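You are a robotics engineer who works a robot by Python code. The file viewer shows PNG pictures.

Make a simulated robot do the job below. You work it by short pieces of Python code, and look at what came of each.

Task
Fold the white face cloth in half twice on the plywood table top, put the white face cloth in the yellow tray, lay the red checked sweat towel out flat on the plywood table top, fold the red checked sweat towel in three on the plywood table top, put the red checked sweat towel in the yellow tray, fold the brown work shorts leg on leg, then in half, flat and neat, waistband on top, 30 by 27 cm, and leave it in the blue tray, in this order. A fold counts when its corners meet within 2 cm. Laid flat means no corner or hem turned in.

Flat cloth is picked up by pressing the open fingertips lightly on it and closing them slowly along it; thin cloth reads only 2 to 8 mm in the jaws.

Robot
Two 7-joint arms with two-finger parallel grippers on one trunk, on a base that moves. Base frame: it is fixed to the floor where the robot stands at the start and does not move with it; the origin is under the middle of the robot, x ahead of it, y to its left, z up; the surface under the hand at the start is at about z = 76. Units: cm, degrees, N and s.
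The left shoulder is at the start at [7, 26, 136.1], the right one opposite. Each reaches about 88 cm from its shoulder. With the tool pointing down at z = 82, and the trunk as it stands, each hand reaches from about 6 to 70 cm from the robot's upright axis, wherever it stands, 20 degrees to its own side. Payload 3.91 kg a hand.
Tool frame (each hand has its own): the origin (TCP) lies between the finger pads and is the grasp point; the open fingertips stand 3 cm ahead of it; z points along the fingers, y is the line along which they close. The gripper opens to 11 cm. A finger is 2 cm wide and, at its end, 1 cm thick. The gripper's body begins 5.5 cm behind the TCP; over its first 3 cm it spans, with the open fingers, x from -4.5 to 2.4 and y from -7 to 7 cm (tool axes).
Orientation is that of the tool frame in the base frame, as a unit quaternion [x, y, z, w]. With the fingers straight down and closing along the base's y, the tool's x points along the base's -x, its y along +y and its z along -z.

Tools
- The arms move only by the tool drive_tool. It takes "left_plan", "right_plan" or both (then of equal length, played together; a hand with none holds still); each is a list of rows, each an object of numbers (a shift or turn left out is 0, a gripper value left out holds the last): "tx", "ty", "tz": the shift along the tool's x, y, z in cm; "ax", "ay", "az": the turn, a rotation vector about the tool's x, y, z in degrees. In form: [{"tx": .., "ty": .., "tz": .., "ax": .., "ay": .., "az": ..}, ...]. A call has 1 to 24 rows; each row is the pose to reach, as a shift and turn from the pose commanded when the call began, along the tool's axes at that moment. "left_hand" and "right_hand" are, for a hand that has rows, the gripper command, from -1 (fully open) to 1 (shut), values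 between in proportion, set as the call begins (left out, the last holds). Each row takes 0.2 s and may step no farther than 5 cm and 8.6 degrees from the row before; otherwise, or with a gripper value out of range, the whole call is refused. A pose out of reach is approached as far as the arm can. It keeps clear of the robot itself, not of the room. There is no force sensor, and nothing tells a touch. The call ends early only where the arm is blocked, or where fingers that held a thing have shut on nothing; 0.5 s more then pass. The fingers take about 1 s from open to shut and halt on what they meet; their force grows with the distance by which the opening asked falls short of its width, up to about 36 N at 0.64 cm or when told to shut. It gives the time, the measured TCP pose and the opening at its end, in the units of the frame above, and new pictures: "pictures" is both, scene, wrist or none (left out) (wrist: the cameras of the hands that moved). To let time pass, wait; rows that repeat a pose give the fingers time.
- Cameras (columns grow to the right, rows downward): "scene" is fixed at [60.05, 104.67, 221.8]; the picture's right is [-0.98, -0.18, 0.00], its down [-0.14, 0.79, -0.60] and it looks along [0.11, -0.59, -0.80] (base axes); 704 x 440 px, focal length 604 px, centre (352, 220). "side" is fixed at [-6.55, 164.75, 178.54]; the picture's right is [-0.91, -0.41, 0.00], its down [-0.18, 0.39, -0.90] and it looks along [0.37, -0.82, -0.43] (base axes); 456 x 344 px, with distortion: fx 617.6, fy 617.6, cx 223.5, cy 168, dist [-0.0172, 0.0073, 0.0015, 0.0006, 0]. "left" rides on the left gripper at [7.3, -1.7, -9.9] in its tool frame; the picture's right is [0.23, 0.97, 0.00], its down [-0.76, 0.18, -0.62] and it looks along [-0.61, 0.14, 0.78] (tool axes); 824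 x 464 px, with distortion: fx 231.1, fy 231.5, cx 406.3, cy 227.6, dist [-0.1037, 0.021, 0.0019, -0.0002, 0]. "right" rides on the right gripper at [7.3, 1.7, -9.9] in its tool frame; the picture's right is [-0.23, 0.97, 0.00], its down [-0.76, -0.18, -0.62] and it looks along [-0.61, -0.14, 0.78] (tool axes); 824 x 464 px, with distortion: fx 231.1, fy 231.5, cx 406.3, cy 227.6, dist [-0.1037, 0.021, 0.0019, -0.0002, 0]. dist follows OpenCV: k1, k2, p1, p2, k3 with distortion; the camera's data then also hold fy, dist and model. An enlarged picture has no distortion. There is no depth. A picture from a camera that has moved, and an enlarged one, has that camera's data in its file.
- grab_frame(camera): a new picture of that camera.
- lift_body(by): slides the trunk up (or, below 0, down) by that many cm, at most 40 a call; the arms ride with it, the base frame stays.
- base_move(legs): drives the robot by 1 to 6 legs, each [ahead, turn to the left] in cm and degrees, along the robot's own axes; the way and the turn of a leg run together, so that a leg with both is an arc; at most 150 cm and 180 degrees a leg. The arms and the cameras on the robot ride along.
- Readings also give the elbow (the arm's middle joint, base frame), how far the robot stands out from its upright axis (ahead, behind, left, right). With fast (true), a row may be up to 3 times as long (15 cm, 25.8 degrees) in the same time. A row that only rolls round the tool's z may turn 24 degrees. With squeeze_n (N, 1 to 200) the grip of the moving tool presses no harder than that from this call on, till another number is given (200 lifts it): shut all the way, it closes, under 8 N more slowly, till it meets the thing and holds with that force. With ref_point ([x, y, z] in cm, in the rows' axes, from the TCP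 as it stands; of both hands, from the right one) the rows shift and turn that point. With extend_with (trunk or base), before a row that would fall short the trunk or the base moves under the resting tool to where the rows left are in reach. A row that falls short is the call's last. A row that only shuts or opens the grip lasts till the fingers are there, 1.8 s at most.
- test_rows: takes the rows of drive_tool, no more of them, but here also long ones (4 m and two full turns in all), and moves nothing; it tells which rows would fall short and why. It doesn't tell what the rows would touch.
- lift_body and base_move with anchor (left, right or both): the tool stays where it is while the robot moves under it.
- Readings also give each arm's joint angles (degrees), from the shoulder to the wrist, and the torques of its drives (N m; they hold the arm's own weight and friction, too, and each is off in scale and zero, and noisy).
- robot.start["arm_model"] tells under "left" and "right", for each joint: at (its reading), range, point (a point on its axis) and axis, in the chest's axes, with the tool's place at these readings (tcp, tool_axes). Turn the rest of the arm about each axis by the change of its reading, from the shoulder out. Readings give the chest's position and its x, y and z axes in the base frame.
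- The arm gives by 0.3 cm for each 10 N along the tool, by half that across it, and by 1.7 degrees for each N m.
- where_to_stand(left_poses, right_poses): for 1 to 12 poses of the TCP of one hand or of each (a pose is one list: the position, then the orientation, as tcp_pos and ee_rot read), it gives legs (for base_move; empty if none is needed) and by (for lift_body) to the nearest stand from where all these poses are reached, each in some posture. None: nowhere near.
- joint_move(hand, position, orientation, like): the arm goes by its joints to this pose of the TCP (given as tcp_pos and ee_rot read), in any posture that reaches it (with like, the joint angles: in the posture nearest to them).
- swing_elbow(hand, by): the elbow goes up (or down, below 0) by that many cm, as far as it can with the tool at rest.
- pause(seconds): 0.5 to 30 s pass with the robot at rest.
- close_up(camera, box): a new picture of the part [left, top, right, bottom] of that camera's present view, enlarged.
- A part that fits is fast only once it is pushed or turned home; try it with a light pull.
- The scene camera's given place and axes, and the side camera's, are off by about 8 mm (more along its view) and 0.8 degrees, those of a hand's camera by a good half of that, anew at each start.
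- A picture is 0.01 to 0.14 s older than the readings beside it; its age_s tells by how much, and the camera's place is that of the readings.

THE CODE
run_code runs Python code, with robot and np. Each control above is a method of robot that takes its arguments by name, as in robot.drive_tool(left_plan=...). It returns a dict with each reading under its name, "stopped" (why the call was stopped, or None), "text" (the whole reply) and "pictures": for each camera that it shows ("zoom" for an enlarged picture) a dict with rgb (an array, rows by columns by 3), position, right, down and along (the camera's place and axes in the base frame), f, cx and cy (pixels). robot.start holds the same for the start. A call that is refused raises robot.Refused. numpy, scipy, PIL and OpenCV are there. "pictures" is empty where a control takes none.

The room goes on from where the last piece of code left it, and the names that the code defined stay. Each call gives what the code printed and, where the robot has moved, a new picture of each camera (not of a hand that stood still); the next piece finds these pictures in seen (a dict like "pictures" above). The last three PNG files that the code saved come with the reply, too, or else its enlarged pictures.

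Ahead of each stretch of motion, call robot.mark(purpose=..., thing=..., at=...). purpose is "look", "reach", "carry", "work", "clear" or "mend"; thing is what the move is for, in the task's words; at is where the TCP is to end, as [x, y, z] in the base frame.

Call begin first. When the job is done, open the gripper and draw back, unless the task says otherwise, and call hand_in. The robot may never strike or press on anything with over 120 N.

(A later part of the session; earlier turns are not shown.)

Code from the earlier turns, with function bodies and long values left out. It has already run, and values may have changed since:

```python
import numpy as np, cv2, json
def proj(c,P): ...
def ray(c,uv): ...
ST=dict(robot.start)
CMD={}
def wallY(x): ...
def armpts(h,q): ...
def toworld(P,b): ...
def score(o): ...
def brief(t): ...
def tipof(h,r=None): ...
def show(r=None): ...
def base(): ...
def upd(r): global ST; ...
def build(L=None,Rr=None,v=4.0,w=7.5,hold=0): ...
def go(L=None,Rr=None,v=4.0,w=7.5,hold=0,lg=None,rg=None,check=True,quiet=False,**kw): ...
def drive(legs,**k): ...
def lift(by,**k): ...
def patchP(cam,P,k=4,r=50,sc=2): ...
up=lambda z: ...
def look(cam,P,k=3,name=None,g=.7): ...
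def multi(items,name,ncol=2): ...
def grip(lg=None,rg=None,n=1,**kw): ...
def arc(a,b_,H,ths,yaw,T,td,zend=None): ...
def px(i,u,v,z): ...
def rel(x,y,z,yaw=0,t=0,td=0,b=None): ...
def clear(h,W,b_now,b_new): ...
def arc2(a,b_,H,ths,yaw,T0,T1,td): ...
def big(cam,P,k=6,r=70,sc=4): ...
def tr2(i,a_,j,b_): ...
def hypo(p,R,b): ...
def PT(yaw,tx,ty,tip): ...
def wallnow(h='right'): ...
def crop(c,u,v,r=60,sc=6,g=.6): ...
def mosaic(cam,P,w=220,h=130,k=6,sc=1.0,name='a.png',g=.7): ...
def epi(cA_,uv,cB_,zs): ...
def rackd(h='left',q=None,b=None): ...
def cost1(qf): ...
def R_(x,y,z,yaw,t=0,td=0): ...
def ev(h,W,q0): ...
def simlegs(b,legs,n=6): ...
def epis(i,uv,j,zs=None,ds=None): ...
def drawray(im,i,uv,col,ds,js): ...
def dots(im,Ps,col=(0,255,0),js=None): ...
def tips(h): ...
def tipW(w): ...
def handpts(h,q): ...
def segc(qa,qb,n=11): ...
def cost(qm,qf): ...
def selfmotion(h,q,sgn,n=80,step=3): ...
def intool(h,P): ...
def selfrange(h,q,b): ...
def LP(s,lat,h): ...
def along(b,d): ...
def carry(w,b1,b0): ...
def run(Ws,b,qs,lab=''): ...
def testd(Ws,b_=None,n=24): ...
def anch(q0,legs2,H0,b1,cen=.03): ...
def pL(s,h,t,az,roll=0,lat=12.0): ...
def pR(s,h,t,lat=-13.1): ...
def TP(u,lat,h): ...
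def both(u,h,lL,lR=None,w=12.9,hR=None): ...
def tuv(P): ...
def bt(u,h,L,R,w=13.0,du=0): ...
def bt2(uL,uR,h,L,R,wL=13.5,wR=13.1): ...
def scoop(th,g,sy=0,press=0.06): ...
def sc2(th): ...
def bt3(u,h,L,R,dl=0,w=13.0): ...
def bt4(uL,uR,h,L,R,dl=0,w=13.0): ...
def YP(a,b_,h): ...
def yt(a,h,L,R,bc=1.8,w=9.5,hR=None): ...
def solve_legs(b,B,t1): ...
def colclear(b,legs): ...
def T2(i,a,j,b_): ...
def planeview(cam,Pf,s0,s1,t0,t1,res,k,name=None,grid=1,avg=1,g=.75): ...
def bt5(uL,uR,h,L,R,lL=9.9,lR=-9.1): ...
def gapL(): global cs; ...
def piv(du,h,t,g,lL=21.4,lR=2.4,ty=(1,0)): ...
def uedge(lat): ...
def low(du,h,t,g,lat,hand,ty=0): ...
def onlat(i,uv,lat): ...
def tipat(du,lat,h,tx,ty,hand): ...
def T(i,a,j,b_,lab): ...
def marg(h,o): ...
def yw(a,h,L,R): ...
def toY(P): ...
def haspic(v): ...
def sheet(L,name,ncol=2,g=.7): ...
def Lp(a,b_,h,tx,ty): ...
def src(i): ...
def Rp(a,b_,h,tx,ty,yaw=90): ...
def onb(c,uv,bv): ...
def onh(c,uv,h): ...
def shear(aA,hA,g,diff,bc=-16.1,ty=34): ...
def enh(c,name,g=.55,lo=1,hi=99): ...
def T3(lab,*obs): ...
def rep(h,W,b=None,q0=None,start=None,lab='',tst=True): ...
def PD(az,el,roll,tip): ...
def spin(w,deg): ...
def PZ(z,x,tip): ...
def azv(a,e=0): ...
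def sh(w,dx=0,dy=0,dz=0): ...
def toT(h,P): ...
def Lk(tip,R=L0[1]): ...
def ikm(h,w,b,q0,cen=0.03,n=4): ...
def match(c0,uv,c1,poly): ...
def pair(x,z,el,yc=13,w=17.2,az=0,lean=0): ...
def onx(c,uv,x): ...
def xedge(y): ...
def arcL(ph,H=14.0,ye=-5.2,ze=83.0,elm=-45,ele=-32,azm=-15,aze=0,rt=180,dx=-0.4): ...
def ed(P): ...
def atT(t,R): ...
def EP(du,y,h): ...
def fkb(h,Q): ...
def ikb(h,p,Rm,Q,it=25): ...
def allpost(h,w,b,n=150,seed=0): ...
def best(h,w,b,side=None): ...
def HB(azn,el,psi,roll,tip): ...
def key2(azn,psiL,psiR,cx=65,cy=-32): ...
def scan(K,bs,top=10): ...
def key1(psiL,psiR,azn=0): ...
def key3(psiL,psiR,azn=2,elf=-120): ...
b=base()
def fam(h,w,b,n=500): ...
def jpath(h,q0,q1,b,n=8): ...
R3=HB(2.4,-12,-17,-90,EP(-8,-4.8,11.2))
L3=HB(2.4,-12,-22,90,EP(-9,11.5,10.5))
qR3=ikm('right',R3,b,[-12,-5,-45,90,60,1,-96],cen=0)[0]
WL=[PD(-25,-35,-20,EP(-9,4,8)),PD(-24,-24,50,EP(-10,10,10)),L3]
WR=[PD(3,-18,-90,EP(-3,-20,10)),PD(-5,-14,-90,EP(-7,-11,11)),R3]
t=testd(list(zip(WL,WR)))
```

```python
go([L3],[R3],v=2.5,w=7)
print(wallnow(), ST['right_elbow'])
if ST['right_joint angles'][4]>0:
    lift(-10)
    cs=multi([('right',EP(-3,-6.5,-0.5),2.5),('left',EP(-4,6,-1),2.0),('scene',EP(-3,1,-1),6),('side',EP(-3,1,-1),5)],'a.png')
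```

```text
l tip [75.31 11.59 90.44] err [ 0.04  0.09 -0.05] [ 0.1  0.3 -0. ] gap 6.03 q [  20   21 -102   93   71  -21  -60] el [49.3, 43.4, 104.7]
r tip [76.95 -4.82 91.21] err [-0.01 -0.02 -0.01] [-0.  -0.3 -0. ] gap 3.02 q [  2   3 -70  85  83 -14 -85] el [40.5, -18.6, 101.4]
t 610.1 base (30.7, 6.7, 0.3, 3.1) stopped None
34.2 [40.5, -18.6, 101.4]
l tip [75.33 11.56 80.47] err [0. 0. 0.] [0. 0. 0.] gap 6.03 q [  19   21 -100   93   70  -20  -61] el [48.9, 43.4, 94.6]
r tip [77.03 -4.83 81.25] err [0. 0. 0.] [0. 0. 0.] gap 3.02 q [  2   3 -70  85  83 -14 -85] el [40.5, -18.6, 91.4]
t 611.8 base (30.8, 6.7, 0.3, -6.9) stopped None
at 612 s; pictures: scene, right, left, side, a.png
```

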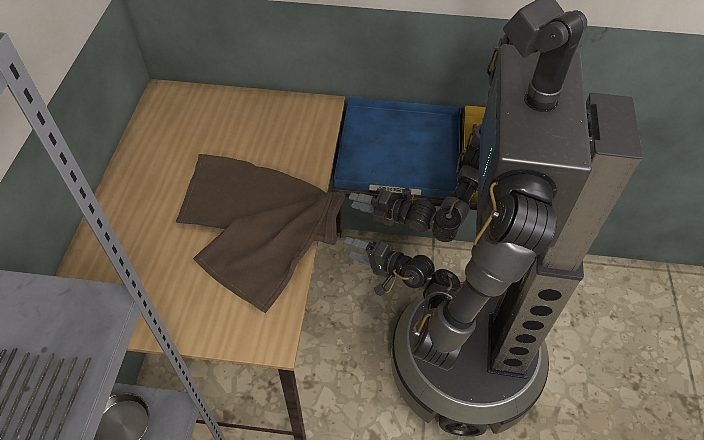

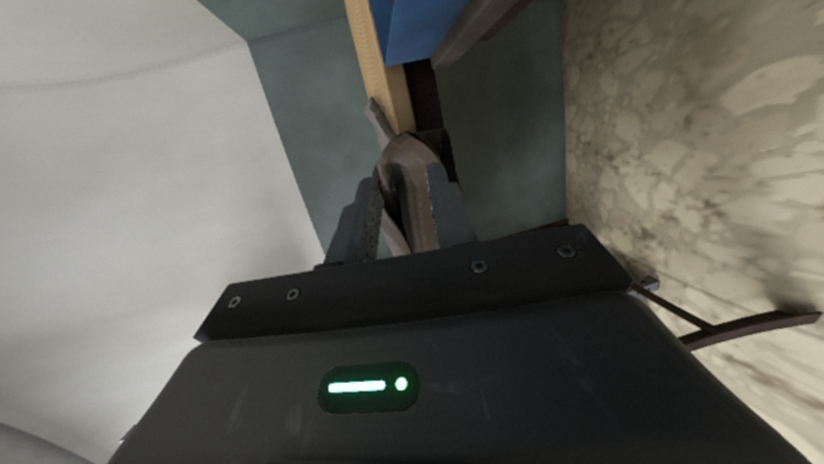

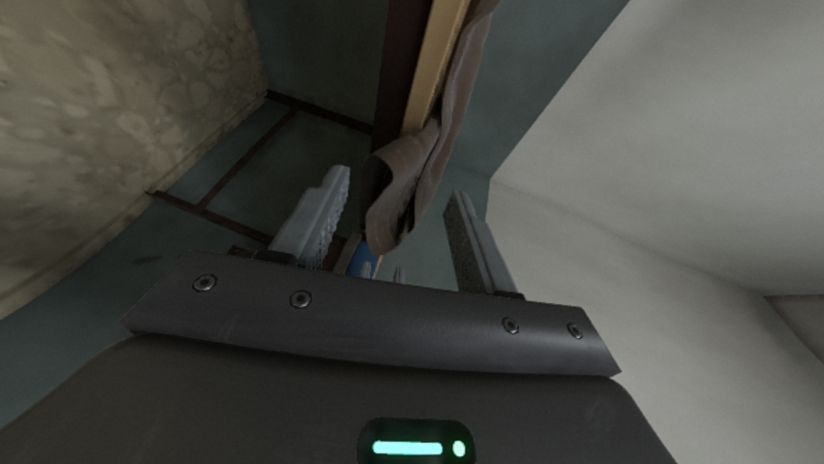

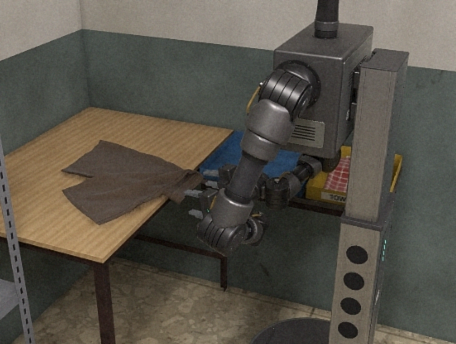

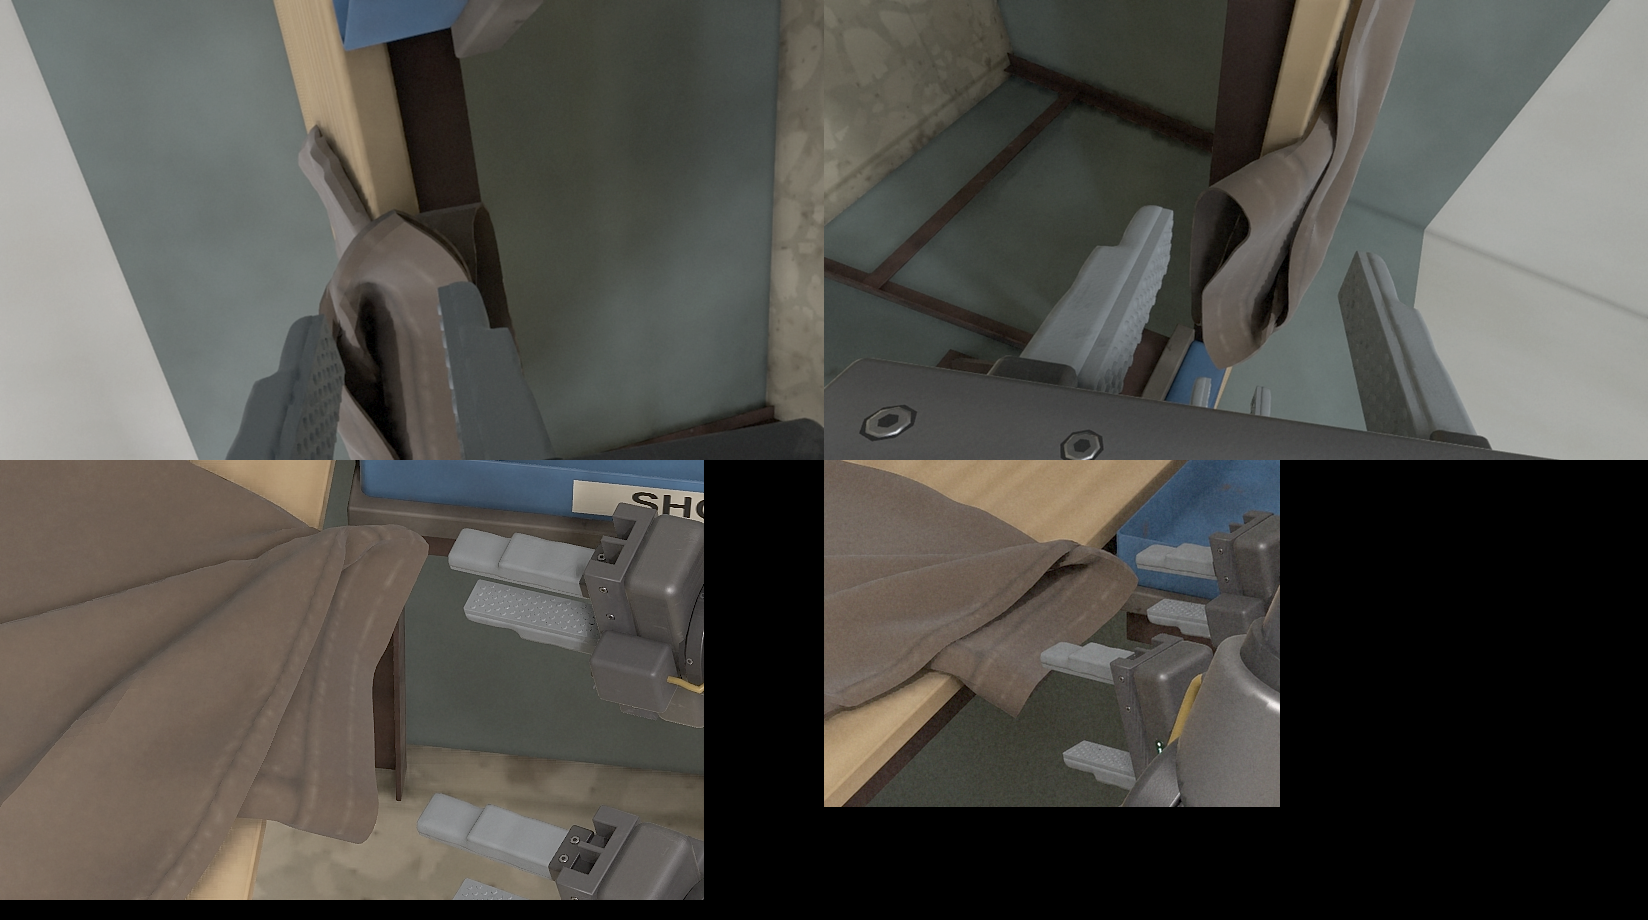

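```python
cs=[mosaic('right',EP(-3,-7,-1),w=120,h=110,k=6,sc=1.1,name=None),mosaic('left',EP(-4,0,-1),w=130,h=140,k=6,sc=0.86,name=None),mosaic('scene',EP(-3,-4,0),w=40,h=36,k=6,sc=3.2,name=None),mosaic('side',EP(-3,-4,0),w=40,h=36,k=6,sc=3.2,name=None)]
for c in cs: c['rgb']=enh(c,None,g=.6)
sheet(cs,'a.png',g=.8);
```

```text
at 612 s; pictures: a.png
```

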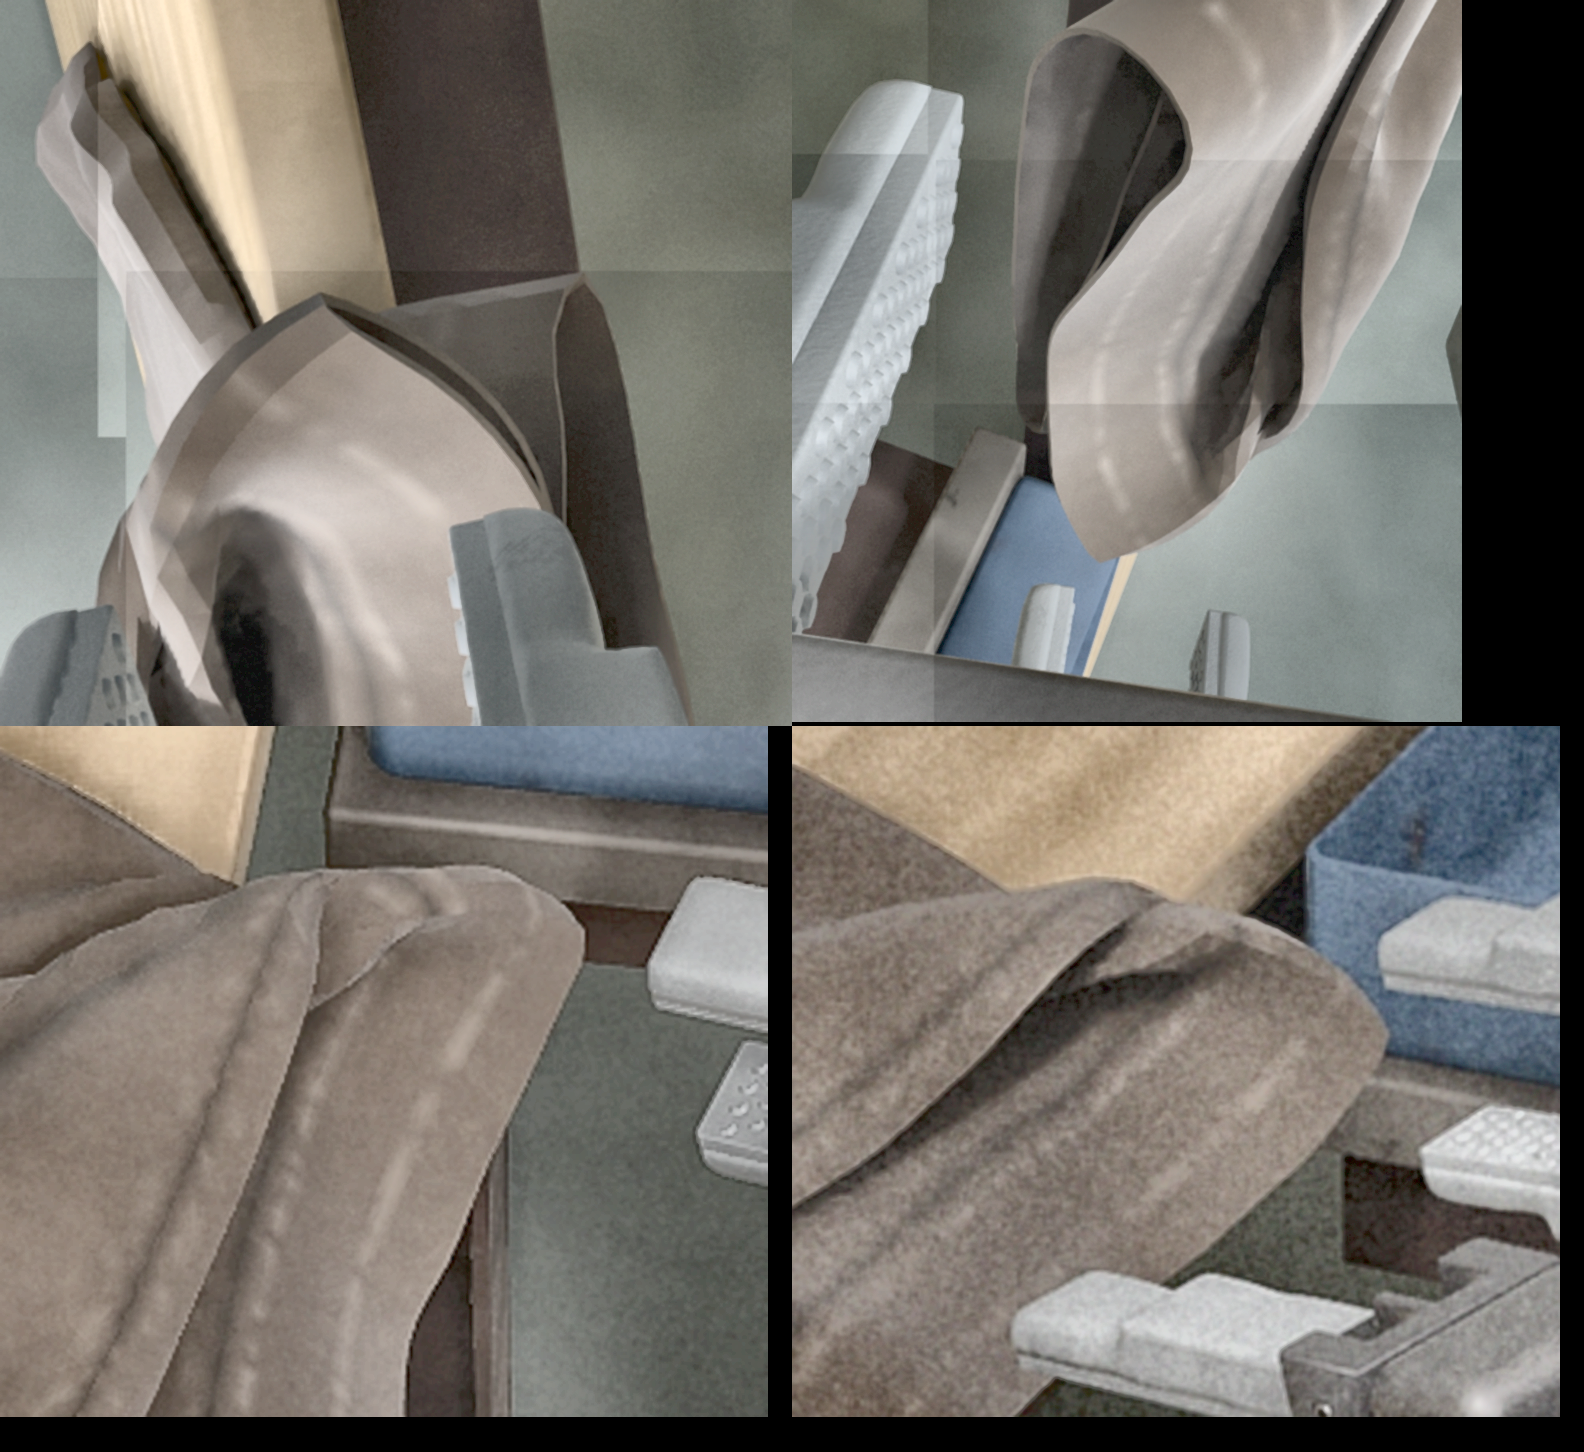

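```python
for lab,a in [('up corner',(0,(322,295),2,(490,868))),('up corner s',(0,(322,295),3,(1305,942))),('kink',(1,(1100,560),2,(583,935))),('kink r',(1,(1100,560),0,(545,495))),('kink s',(1,(1100,560),3,(1387,1035))),('low corner',(0,(580,275),1,(1035,428))),('seam',(2,(322,872),3,(1140,885))),('seam r',(2,(322,872),0,(130,510))),('seam r2',(2,(322,872),0,(190,395))),('band',(1,(1055,325),2,(410,1335))),('infold',(2,(437,915),3,(1215,940)))]:
    P,e=tr2(*a); print(lab,P.round(1),ed(P),e)
print(cs[0]['position'].round(1),cs[1]['position'].round(1))
for uv in[(322,295),(580,275),(130,510),(545,495),(395,305),(262,320)]:
    d=ray(cs[0],uv); print(uv,[ed(cs[0]['position']+d*t) for t in(10,13,16,19,22)])
```

```text
up corner [81.  -8.1 80. ] [-4.12 -8.09 -0.01] 0.19
up corner s [81.4 -8.2 80.3] [-3.67 -8.16  0.27] 0.51
kink [79.4 -7.4 79.8] [-5.7  -7.4  -0.22] 0.0
kink r [78.4 -5.7 79.2] [-6.61 -5.65 -0.84] 0.72
kink s [79.3 -7.3 79.8] [-5.75 -7.31 -0.22] 0.01
low corner [82.5 -7.4 76.6] [-2.61 -7.45 -3.41] 0.08
seam [83.2 -5.4 82.9] [-1.79 -5.36  2.93] 0.1
seam r [83.2 -5.9 82.5] [-1.79 -5.91  2.47] 0.08
seam r2 [83.4 -7.  81.3] [-1.62 -6.99  1.3 ] 0.19
band [81.2 -0.9 77.2] [-3.57 -0.86 -2.83] 0.29
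infold [81.5 -5.2 82.3] [-3.51 -5.2   2.32] 0.23
[62.9 -8.2 82.5] [66.  22.2 81.1]
(322, 295) [array([-12.34,  -8.07,   1.07]), array([-9.37, -8.02,  0.63]), array([-6.4 , -7.98,  0.2 ]), array([-3.43, -7.93, -0.23]), array([-0.46, -7.88, -0.67])]
(580, 275) [array([-12.67,  -7.84,  -0.42]), array([-9.8 , -7.73, -1.3 ]), array([-6.93, -7.62, -2.18]), array([-4.05, -7.51, -3.05]), array([-1.18, -7.39, -3.93])]
(130, 510) [array([-12.25,  -7.12,   2.52]), array([-9.26, -6.79,  2.52]), array([-6.26, -6.46,  2.52]), array([-3.26, -6.13,  2.52]), array([-0.27, -5.8 ,  2.52])]
(545, 495) [array([-12.62,  -6.65,  -0.  ]), array([-9.74, -6.18, -0.76]), array([-6.85, -5.71, -1.51]), array([-3.97, -5.24, -2.27]), array([-1.08, -4.77, -3.02])]
(395, 305) [array([-12.4 ,  -7.92,   0.65]), array([-9.45, -7.83,  0.1 ]), array([-6.5 , -7.74, -0.46]), array([-3.55, -7.65, -1.02]), array([-0.6 , -7.55, -1.57])]
(262, 320) [array([-12.29,  -8.01,   1.45]), array([-9.3 , -7.95,  1.13]), array([-6.32, -7.88,  0.81]), array([-3.33, -7.82,  0.49]), array([-0.35, -7.76,  0.17])]
at 612 s; pictures: none, as the robot has not moved
```

```python
b=base()
for el in (10,20,30,40):
    for dz in (0,-6):
        b1=b[:3]+(b[3]+dz,)
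        for psi in(-15,-5):
            w=HB(2.4,el,psi,-90,EP(-2.2,-6.3,-0.2))
            X=allpost('right',w,b1,n=400); X=X[X[:,2]<0]
            s=''
            for fm,Y in(('dn',X[X[:,6]<0]),('fw',X[X[:,6]>=0])):
                if len(Y):
                    x=Y[np.argmax(Y[:,7])]; s+=' %s %s m%d body%d el%s'%(fm,x[:7].round().astype(int),x[8],x[9],x[11:].round().astype(int))
            print(el,dz,psi,s)
w=CMD['right']; q=ST['right_joint angles']; pts,_,_=armpts('right',q); print(toworld(pts,b).round(1))
```

```text
10 0 -15  dn [  5  -7 -51  49  73  22 -56] m11 body7 el[ 43 -12  92]
10 0 -5  dn [  2   1 -50  61  61  24 -62] m23 body10 el[ 41 -18  91]
10 -6 -15  dn [  0  -2 -49  75  65  17 -75] m19 body9 el[ 40 -16  85]
10 -6 -5  dn [ -2   6 -48  82  54  16 -76] m28 body12 el[ 39 -21  85]
20 0 -15  dn [  1 -17 -10  48  34  60 -80] m5 body5 el[42 -7 93] fw [  32  -19 -147   14  -70 -108  137] m0 body5 el[54 -5 98]
20 0 -5  dn [  1  -9 -25  50  43  53 -69] m14 body7 el[ 41 -12  92]
20 -6 -15  dn [  3  -6 -46  59  70  31 -62] m13 body8 el[ 42 -13  86]
20 -6 -5  dn [  2   2 -48  67  61  31 -66] m23 body10 el[ 41 -18  85]
30 0 -15 
30 0 -5  dn [   6  -12    0   37   -6   77 -106] m11 body7 el[ 45 -12  93]
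30 -6 -15  dn [  1 -16 -15  54  42  62 -73] m6 body5 el[42 -8 87] fw [ 23  -9  -1   7 -83 103 179] m-6 body7 el[ 56 -13  90]
30 -6 -5  dn [  2  -7 -30  55  50  56 -65] m15 body8 el[ 42 -13  86]
40 0 -15 
40 0 -5 
40 -6 -15  dn [  21  -10   -1   12  -53  104 -151] m9 body7 el[ 54 -12  90]
40 -6 -5  dn [  20   -6   -6   16  -59   98 -155] m14 body8 el[ 53 -15  89]
[[ 39.5 -19.3 104.6]
 [ 40.  -18.9  98. ]
 [ 40.6 -18.6  91.4]
 [ 43.2 -11.6  89.3]
 [ 45.9  -4.7  87.3]
 [ 48.7   2.5  85.2]
 [ 56.2   0.8  85.5]
 [ 61.4  -0.6  84.5]
 [ 67.6  -2.2  83.2]]
at 612 s; pictures: none, as the robot has not moved
```

```python
G=8.4
def RL(du,y,hl,g,el=-2,psi=-18):
    """right hand: lower fingertip's upper face at (du,y,hl)"""
    R=HB(2.4,el,psi,-90,[0,0,0])[1]; ey=R.apply([0,1,0]); ey=ey*np.sign(ey[2])
    return atT(EP(du,y,hl)+ey*g/2,R)
WR=[RL(-6.5,-5.2,-4.3,G,el=-5),RL(-0.9,-6.5,-4.3,G),RL(-0.95,-6.5,-3.3,G),RL(-1.75,-6.5,-2.3,G),RL(-2.25,-6.5,-1.3,G),RL(-2.5,-6.5,-0.9,G)]
o=rep('right',WR)
for w in WR[1:2]: print(w[0]+w[1].apply([7.3,1.7,-9.9]),w[0]+w[1].apply([2.4,7,-5.5]),w[0]+w[1].apply([2.4,-7,-8.5]))
print(toworld(armpts('right',o[-1]['q'])[0],b).round(1))
```

```text
r (0.0, 7, 35, 9) [ -2  -3 -46  80  62   5 -85] el [ 39. -15.  92.]  every row is in reach
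[ 69.84 -10.06  78.71] [75.21 -6.53 73.21] [72.81 -5.7  87.3 ]
[[ 38.2 -16.8 104.7]
 [ 38.6 -15.9  98.1]
 [ 38.9 -15.   91.5]
 [ 43.9  -9.5  89.4]
 [ 48.9  -4.1  87.2]
 [ 54.1   1.6  85. ]
 [ 61.5  -0.6  84. ]
 [ 66.8  -2.1  83.8]
 [ 73.1  -3.8  83.6]]
at 612 s; pictures: scene, side
```

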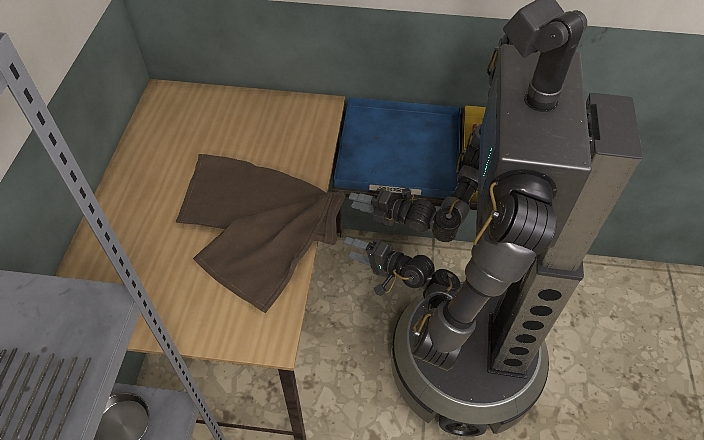

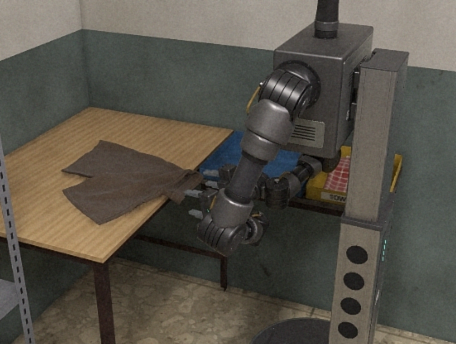

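```python
def RL(du,y,hl,g,el=-4,psi=-18):
    R=HB(2.4,el,psi,-90,[0,0,0])[1]; ey=R.apply([0,1,0]); ey=ey*np.sign(ey[2])
    return atT(EP(du,y,hl)+ey*g/2,R)
WR=[RL(-7.0,-5.1,-4.3,G,el=-6),RL(-0.9,-6.5,-4.3,G),RL(-0.95,-6.5,-3.3,G),RL(-1.75,-6.5,-2.3,G),RL(-2.25,-6.5,-1.3,G),RL(-2.4,-6.5,-1.0,G)]
robot.mark(purpose='reach',thing='brown work shorts',at=[float(x) for x in WR[-1][0]])
go(None,WR[:2],v=[0.6,1.6],w=3,rg=G)
def V4(P=None):
    global cs
    P=EP(-3.5,-6.8,-0.5) if P is None else P
    cs=[mosaic('right',P,w=120,h=110,k=6,sc=1.0,name=None),mosaic('left',P,w=80,h=76,k=6,sc=1.45,name=None),mosaic('scene',P,w=40,h=36,k=6,sc=3.0,name=None),mosaic('side',P,w=40,h=36,k=6,sc=3.0,name=None)]
    for c in cs: c['rgb']=enh(c,None,g=.6)
    sheet(cs,'a.png',g=.8)
V4()
```

```text
l tip [75.33 11.56 80.43] err [ 0.    0.   -0.04] [ 0.1 -0.   0.1] gap 6.03 q [  19   21 -100   93   70  -20  -61] el [48.9, 43.4, 94.6]
r tip [84.41 -6.5  79.87] err [-0.02  0.    0.  ] [ 0.1  0.4 -0.3] gap 8.38 q [  4  -3 -50  69  66   2 -76] el [42.2, -14.8, 91.8]
t 613.9 base (30.8, 6.7, 0.3, -6.9) stopped None
at 614 s; pictures: scene, right, side, a.png
```

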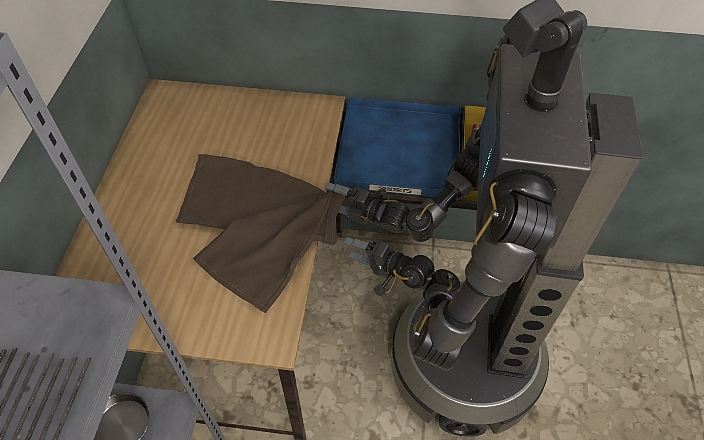

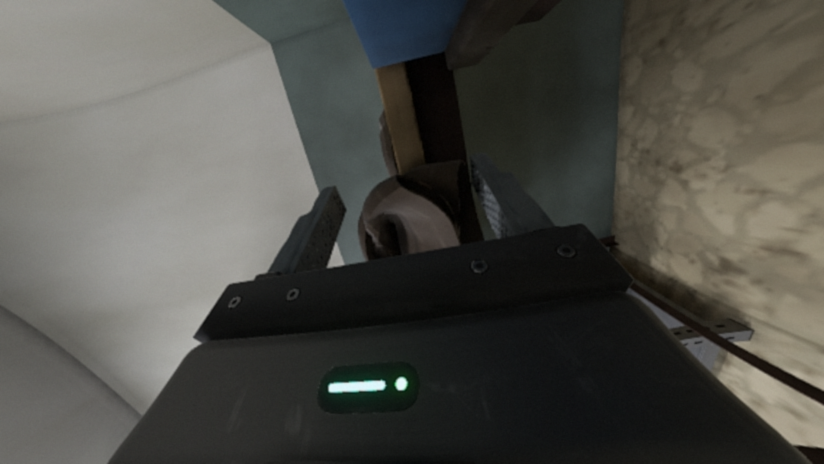

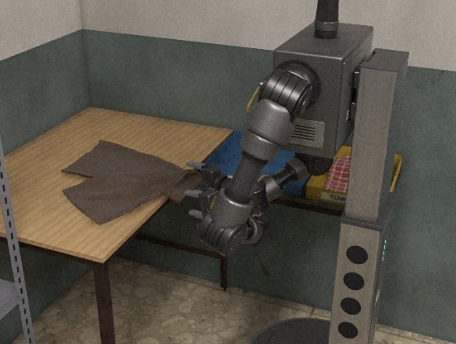

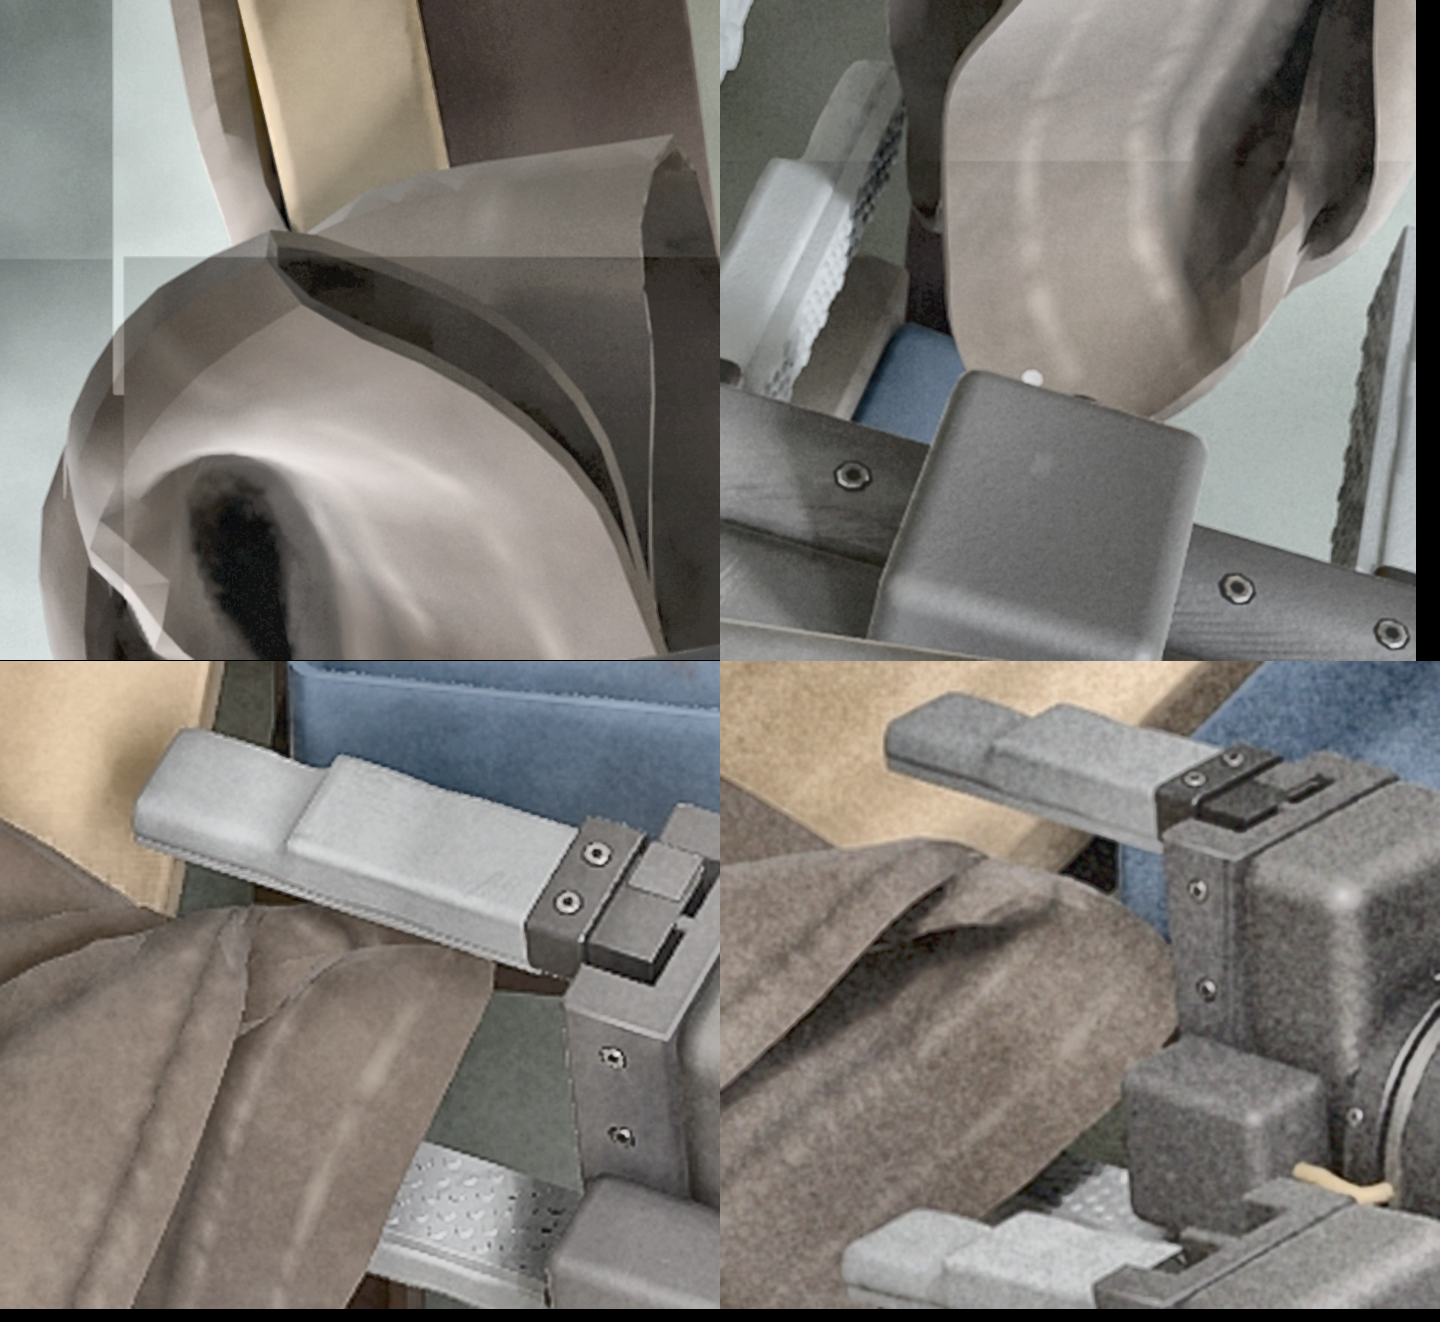

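```python
def tri2(c,uv,A,B):
    d=ray(c,(uv[0]-c['off'][0],uv[1]-c['off'][1])); e_=(B-A)/np.linalg.norm(B-A)
    t=np.linalg.lstsq(np.c_[d,-e_],A-c['position'],rcond=None)[0]; P=c['position']+d*t[0]; Q=A+e_*t[1]; return ed((P+Q)/2),round(np.linalg.norm(P-Q),2)
print('up',tri2(cs[0],(272,232),EP(-6.4,-7.98,0.2),EP(-3.43,-7.93,-0.23)),'low',tri2(cs[0],(672,137),EP(-4.05,-7.51,-3.05),EP(-1.18,-7.39,-3.93)))
go(None,WR[2:],v=[0.9,0.7,0.7,0.7],w=3)
V4()
```

```text
up (array([-4.72, -7.95, -0.05]), np.float64(0.02)) low (array([-1.78, -7.45, -3.69]), np.float64(0.12))
l tip [75.32 11.55 80.43] err [-0.01 -0.01 -0.04] [ 0.1 -0.   0.1] gap 6.03 q [  19   21 -100   93   70  -20  -61] el [48.9, 43.4, 94.6]
r tip [82.87 -6.49 83.11] err [-0.06  0.   -0.05] [ 0.1  0.5 -0.2] gap 8.38 q [  1  -1 -52  80  68  -2 -84] el [40.6, -16.3, 91.5]
t 615.5 base (30.8, 6.7, 0.3, -6.9) stopped None
at 616 s; pictures: scene, right, side, a.png
```

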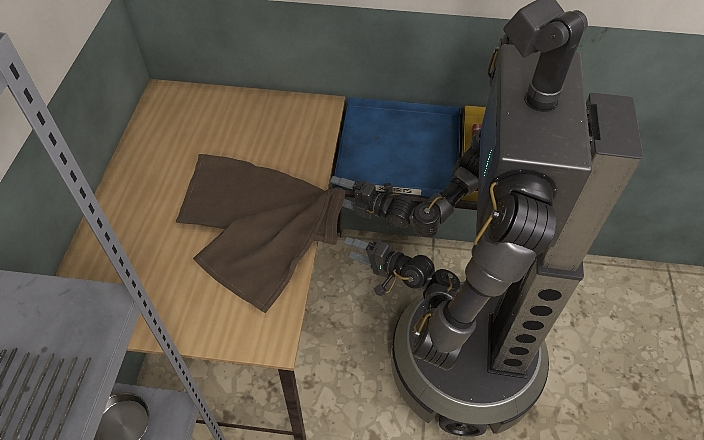

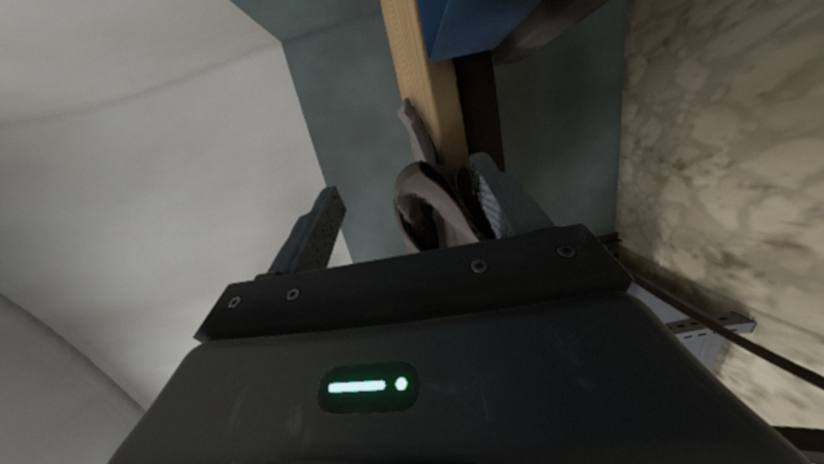

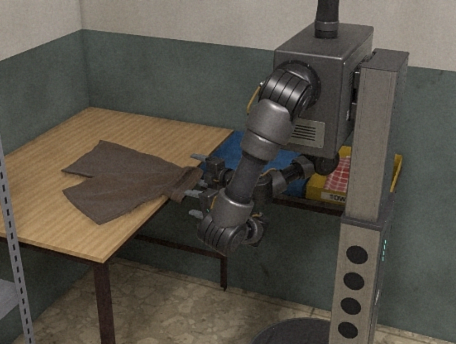

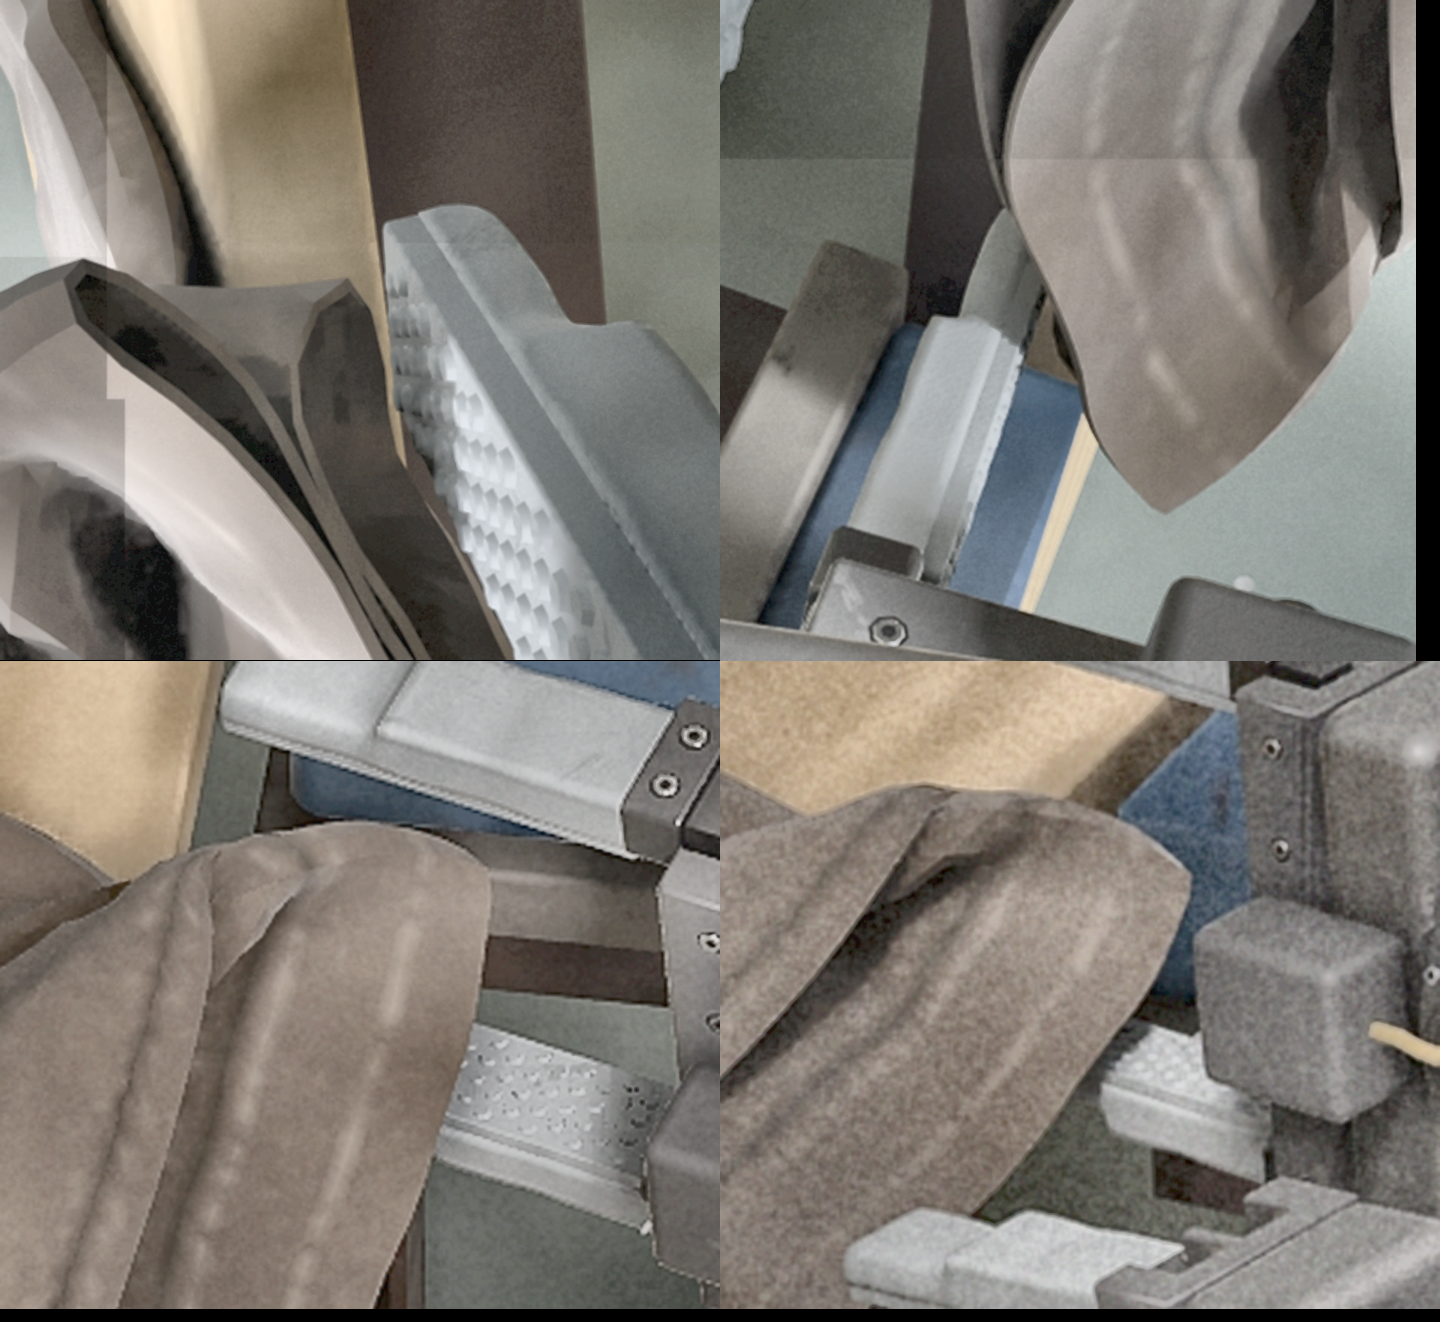

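```python
for lab,a in [('up r-l',(0,(83,262),1,(1165,513))),('up l-s',(1,(1165,513),2,(487,872))),('up r-s',(0,(83,262),2,(487,872))),('up r-side',(0,(83,262),3,(1190,875))),('low r-l',(0,(345,283),1,(1068,360))),('meet',(0,(345,565),1,(1045,280)))]:
    P,e=tr2(*a); print(lab,ed(P),toT('right',P),e)
d=ray(cs[0],(345,283)); print([ed(cs[0]['position']+d*t) for t in(9,11,13,15)])
# finger corners as seen by each camera
w=CMD['right']; 
for i in range(4):
    pts=[w[0]+w[1].apply([x,y,3]) for x in(1,-1) for y in(4.19,-4.19)]
    print(i,(proj(cs[i],np.array(pts))+cs[i]['off']).round().tolist())
print(w[1].apply([0,1,0]))
```

```text
up r-l [-5.35 -8.19  2.  ] [2.47 1.42 0.49] 0.03
up l-s [-5.59 -7.58  2.01] [1.94 1.42 0.07] 0.01
up r-s [-5.51 -8.03  1.82] [2.35 1.6  0.29] 0.24
up r-side [-5.33 -8.13  1.84] [2.39 1.57 0.5 ] 0.14
low r-l [-3.77 -7.3  -0.35] [1.14 3.65 1.89] 0.01
meet [-3.77 -4.68 -0.51] [-1.36  3.81  1.09] 0.5
[array([-7.85, -8.03,  0.57]), array([-5.92, -7.68,  0.13]), array([-3.98, -7.33, -0.31]), array([-2.05, -6.99, -0.75])]
0 [[378.0, 237.0], [-437.0, 422.0], [390.0, 418.0], [-363.0, 575.0]]
1 [[1053.0, 299.0], [1525.0, 443.0], [1077.0, 214.0], [1567.0, 366.0]]
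2 [[320.0, 966.0], [277.0, 641.0], [268.0, 1051.0], [223.0, 728.0]]
3 [[1058.0, 984.0], [1024.0, 593.0], [989.0, 1022.0], [954.0, 629.0]]
[-0.07 -0.   -1.  ]
at 616 s; pictures: none, as the robot has not moved
```

```python
P=EP(1,7,1)
cs=[mosaic('left',EP(-1,4,1),w=170,h=230,k=6,sc=0.62,name=None),mosaic('scene',EP(4,8,1),w=96,h=120,k=6,sc=1.2,name=None),mosaic('side',EP(4,8,1),w=110,h=80,k=6,sc=1.05,name=None),mosaic('right',EP(-1,-4,1),w=150,h=130,k=6,sc=.7,name=None)]
for c in cs: c['rgb']=enh(c,None,g=.6)
sheet(cs,'a.png',g=.8);
```

```text
at 616 s; pictures: a.png
```

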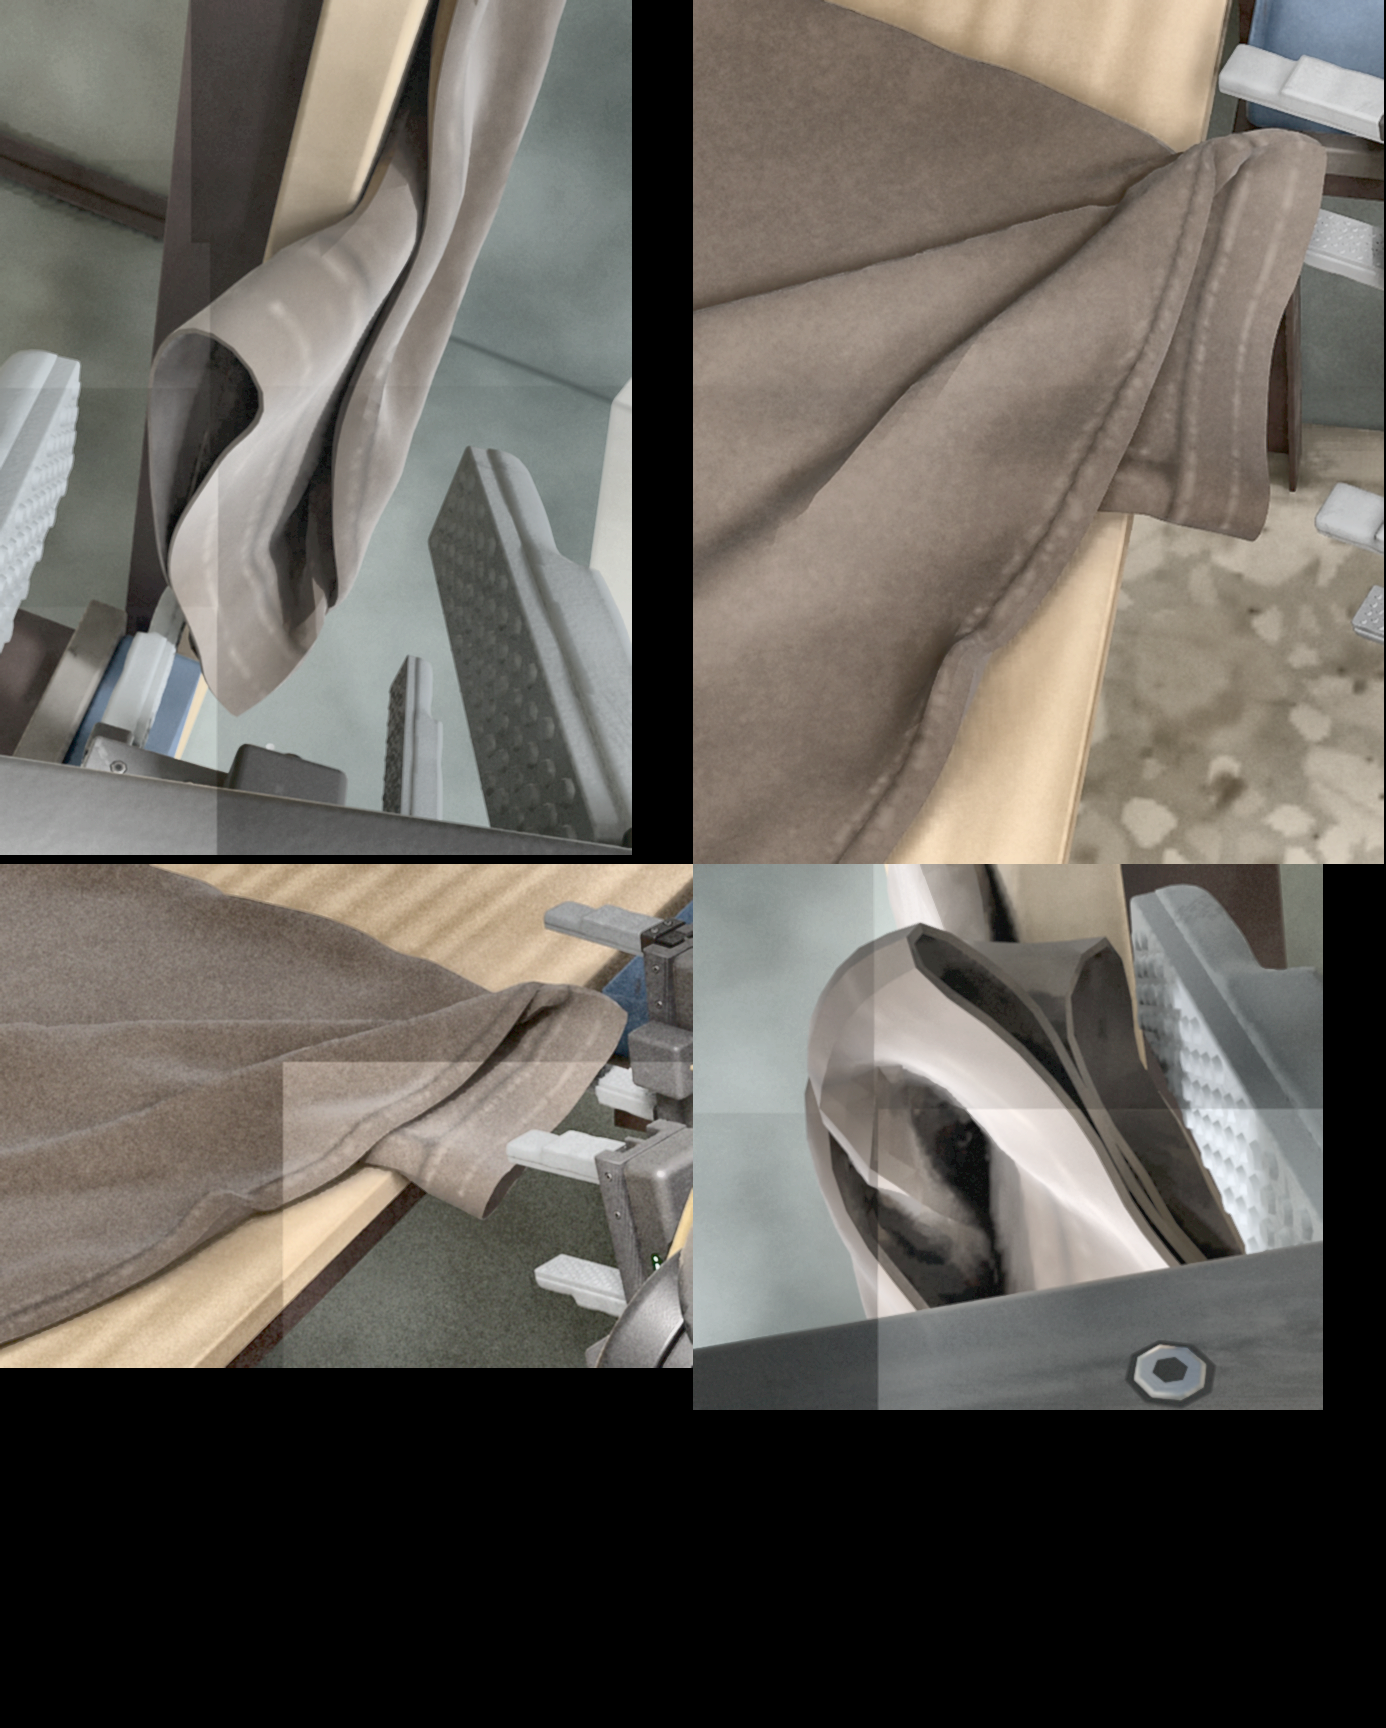

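```python
def curve3(i,A,j,B):
    B=np.array(B,float); t=np.linspace(0,len(B)-1,300); Bd=np.c_[np.interp(t,range(len(B)),B[:,0]),np.interp(t,range(len(B)),B[:,1])]
    out=[]
    for a in A:
        R_=[tr2(i,a,j,tuple(b_)) for b_ in Bd[::3]]; k=int(np.argmin([r[1] for r in R_])); out.append(R_[k][0]); print(a,ed(R_[k][0]),R_[k][1],Bd[::3][k].round())
    return np.array(out)
SE=curve3(1,[(1214,160),(1213,210),(1195,280),(1170,350),(1135,440),(1100,510),(1050,590),(985,660),(970,740)],0,[(333,605),(331,520),(333,440),(350,380),(385,320),(412,260),(425,200),(430,120),(432,60),(440,0)])
print(np.cumsum(np.linalg.norm(np.diff(np.vstack([EP(-5.4,-8.1,2),EP(-3.5,-6.5,3.3),SE]),axis=0),axis=1)).round(1))
print('band top');curve3(1,[(1312,235),(1290,280),(1272,340),(1267,420),(1268,490),(1255,540)],0,[(235,712),(200,640),(168,570),(190,500),(255,420),(255,375),(225,340),(190,330)]);
```

```text
(1214, 160) [-1.3  -4.6   3.93] 0.06 [333. 605.]
(1213, 210) [-1.63 -2.46  3.43] 0.02 [332. 582.]
(1195, 280) [-1.31  0.49  2.49] 0.03 [331. 521.]
(1170, 350) [-0.67  3.56  1.6 ] 0.03 [334. 435.]
(1135, 440) [0.01 8.22 1.71] 0.0 [392. 305.]
(1100, 510) [ 0.91 11.48  1.29] 0.0 [427. 167.]
(1050, 590) [ 2.33 14.42  0.16] 0.33 [440.   4.]
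(985, 660) [ 3.95 15.52 -0.68] 2.12 [440.   4.]
(970, 740) [ 3.54 17.2  -1.26] 3.64 [440.   4.]
[ 2.8  5.7  7.9 11.  14.2 18.9 22.3 25.7 27.8 29.7]
band top
(1312, 235) [-5.47 -4.15  0.44] 0.02 [210. 661.]
(1290, 280) [-4.74 -2.65 -0.85] 0.01 [187. 612.]
(1272, 340) [-4.31 -0.1  -1.74] 0.02 [173. 553.]
(1267, 420) [-4.74  4.27 -1.27] 0.0 [200. 487.]
(1268, 490) [-5.36  8.33 -0.3 ] 0.0 [255. 417.]
(1255, 540) [-5.01  9.76 -1.85] 0.0 [201. 333.]
at 616 s; pictures: none, as the robot has not moved
```

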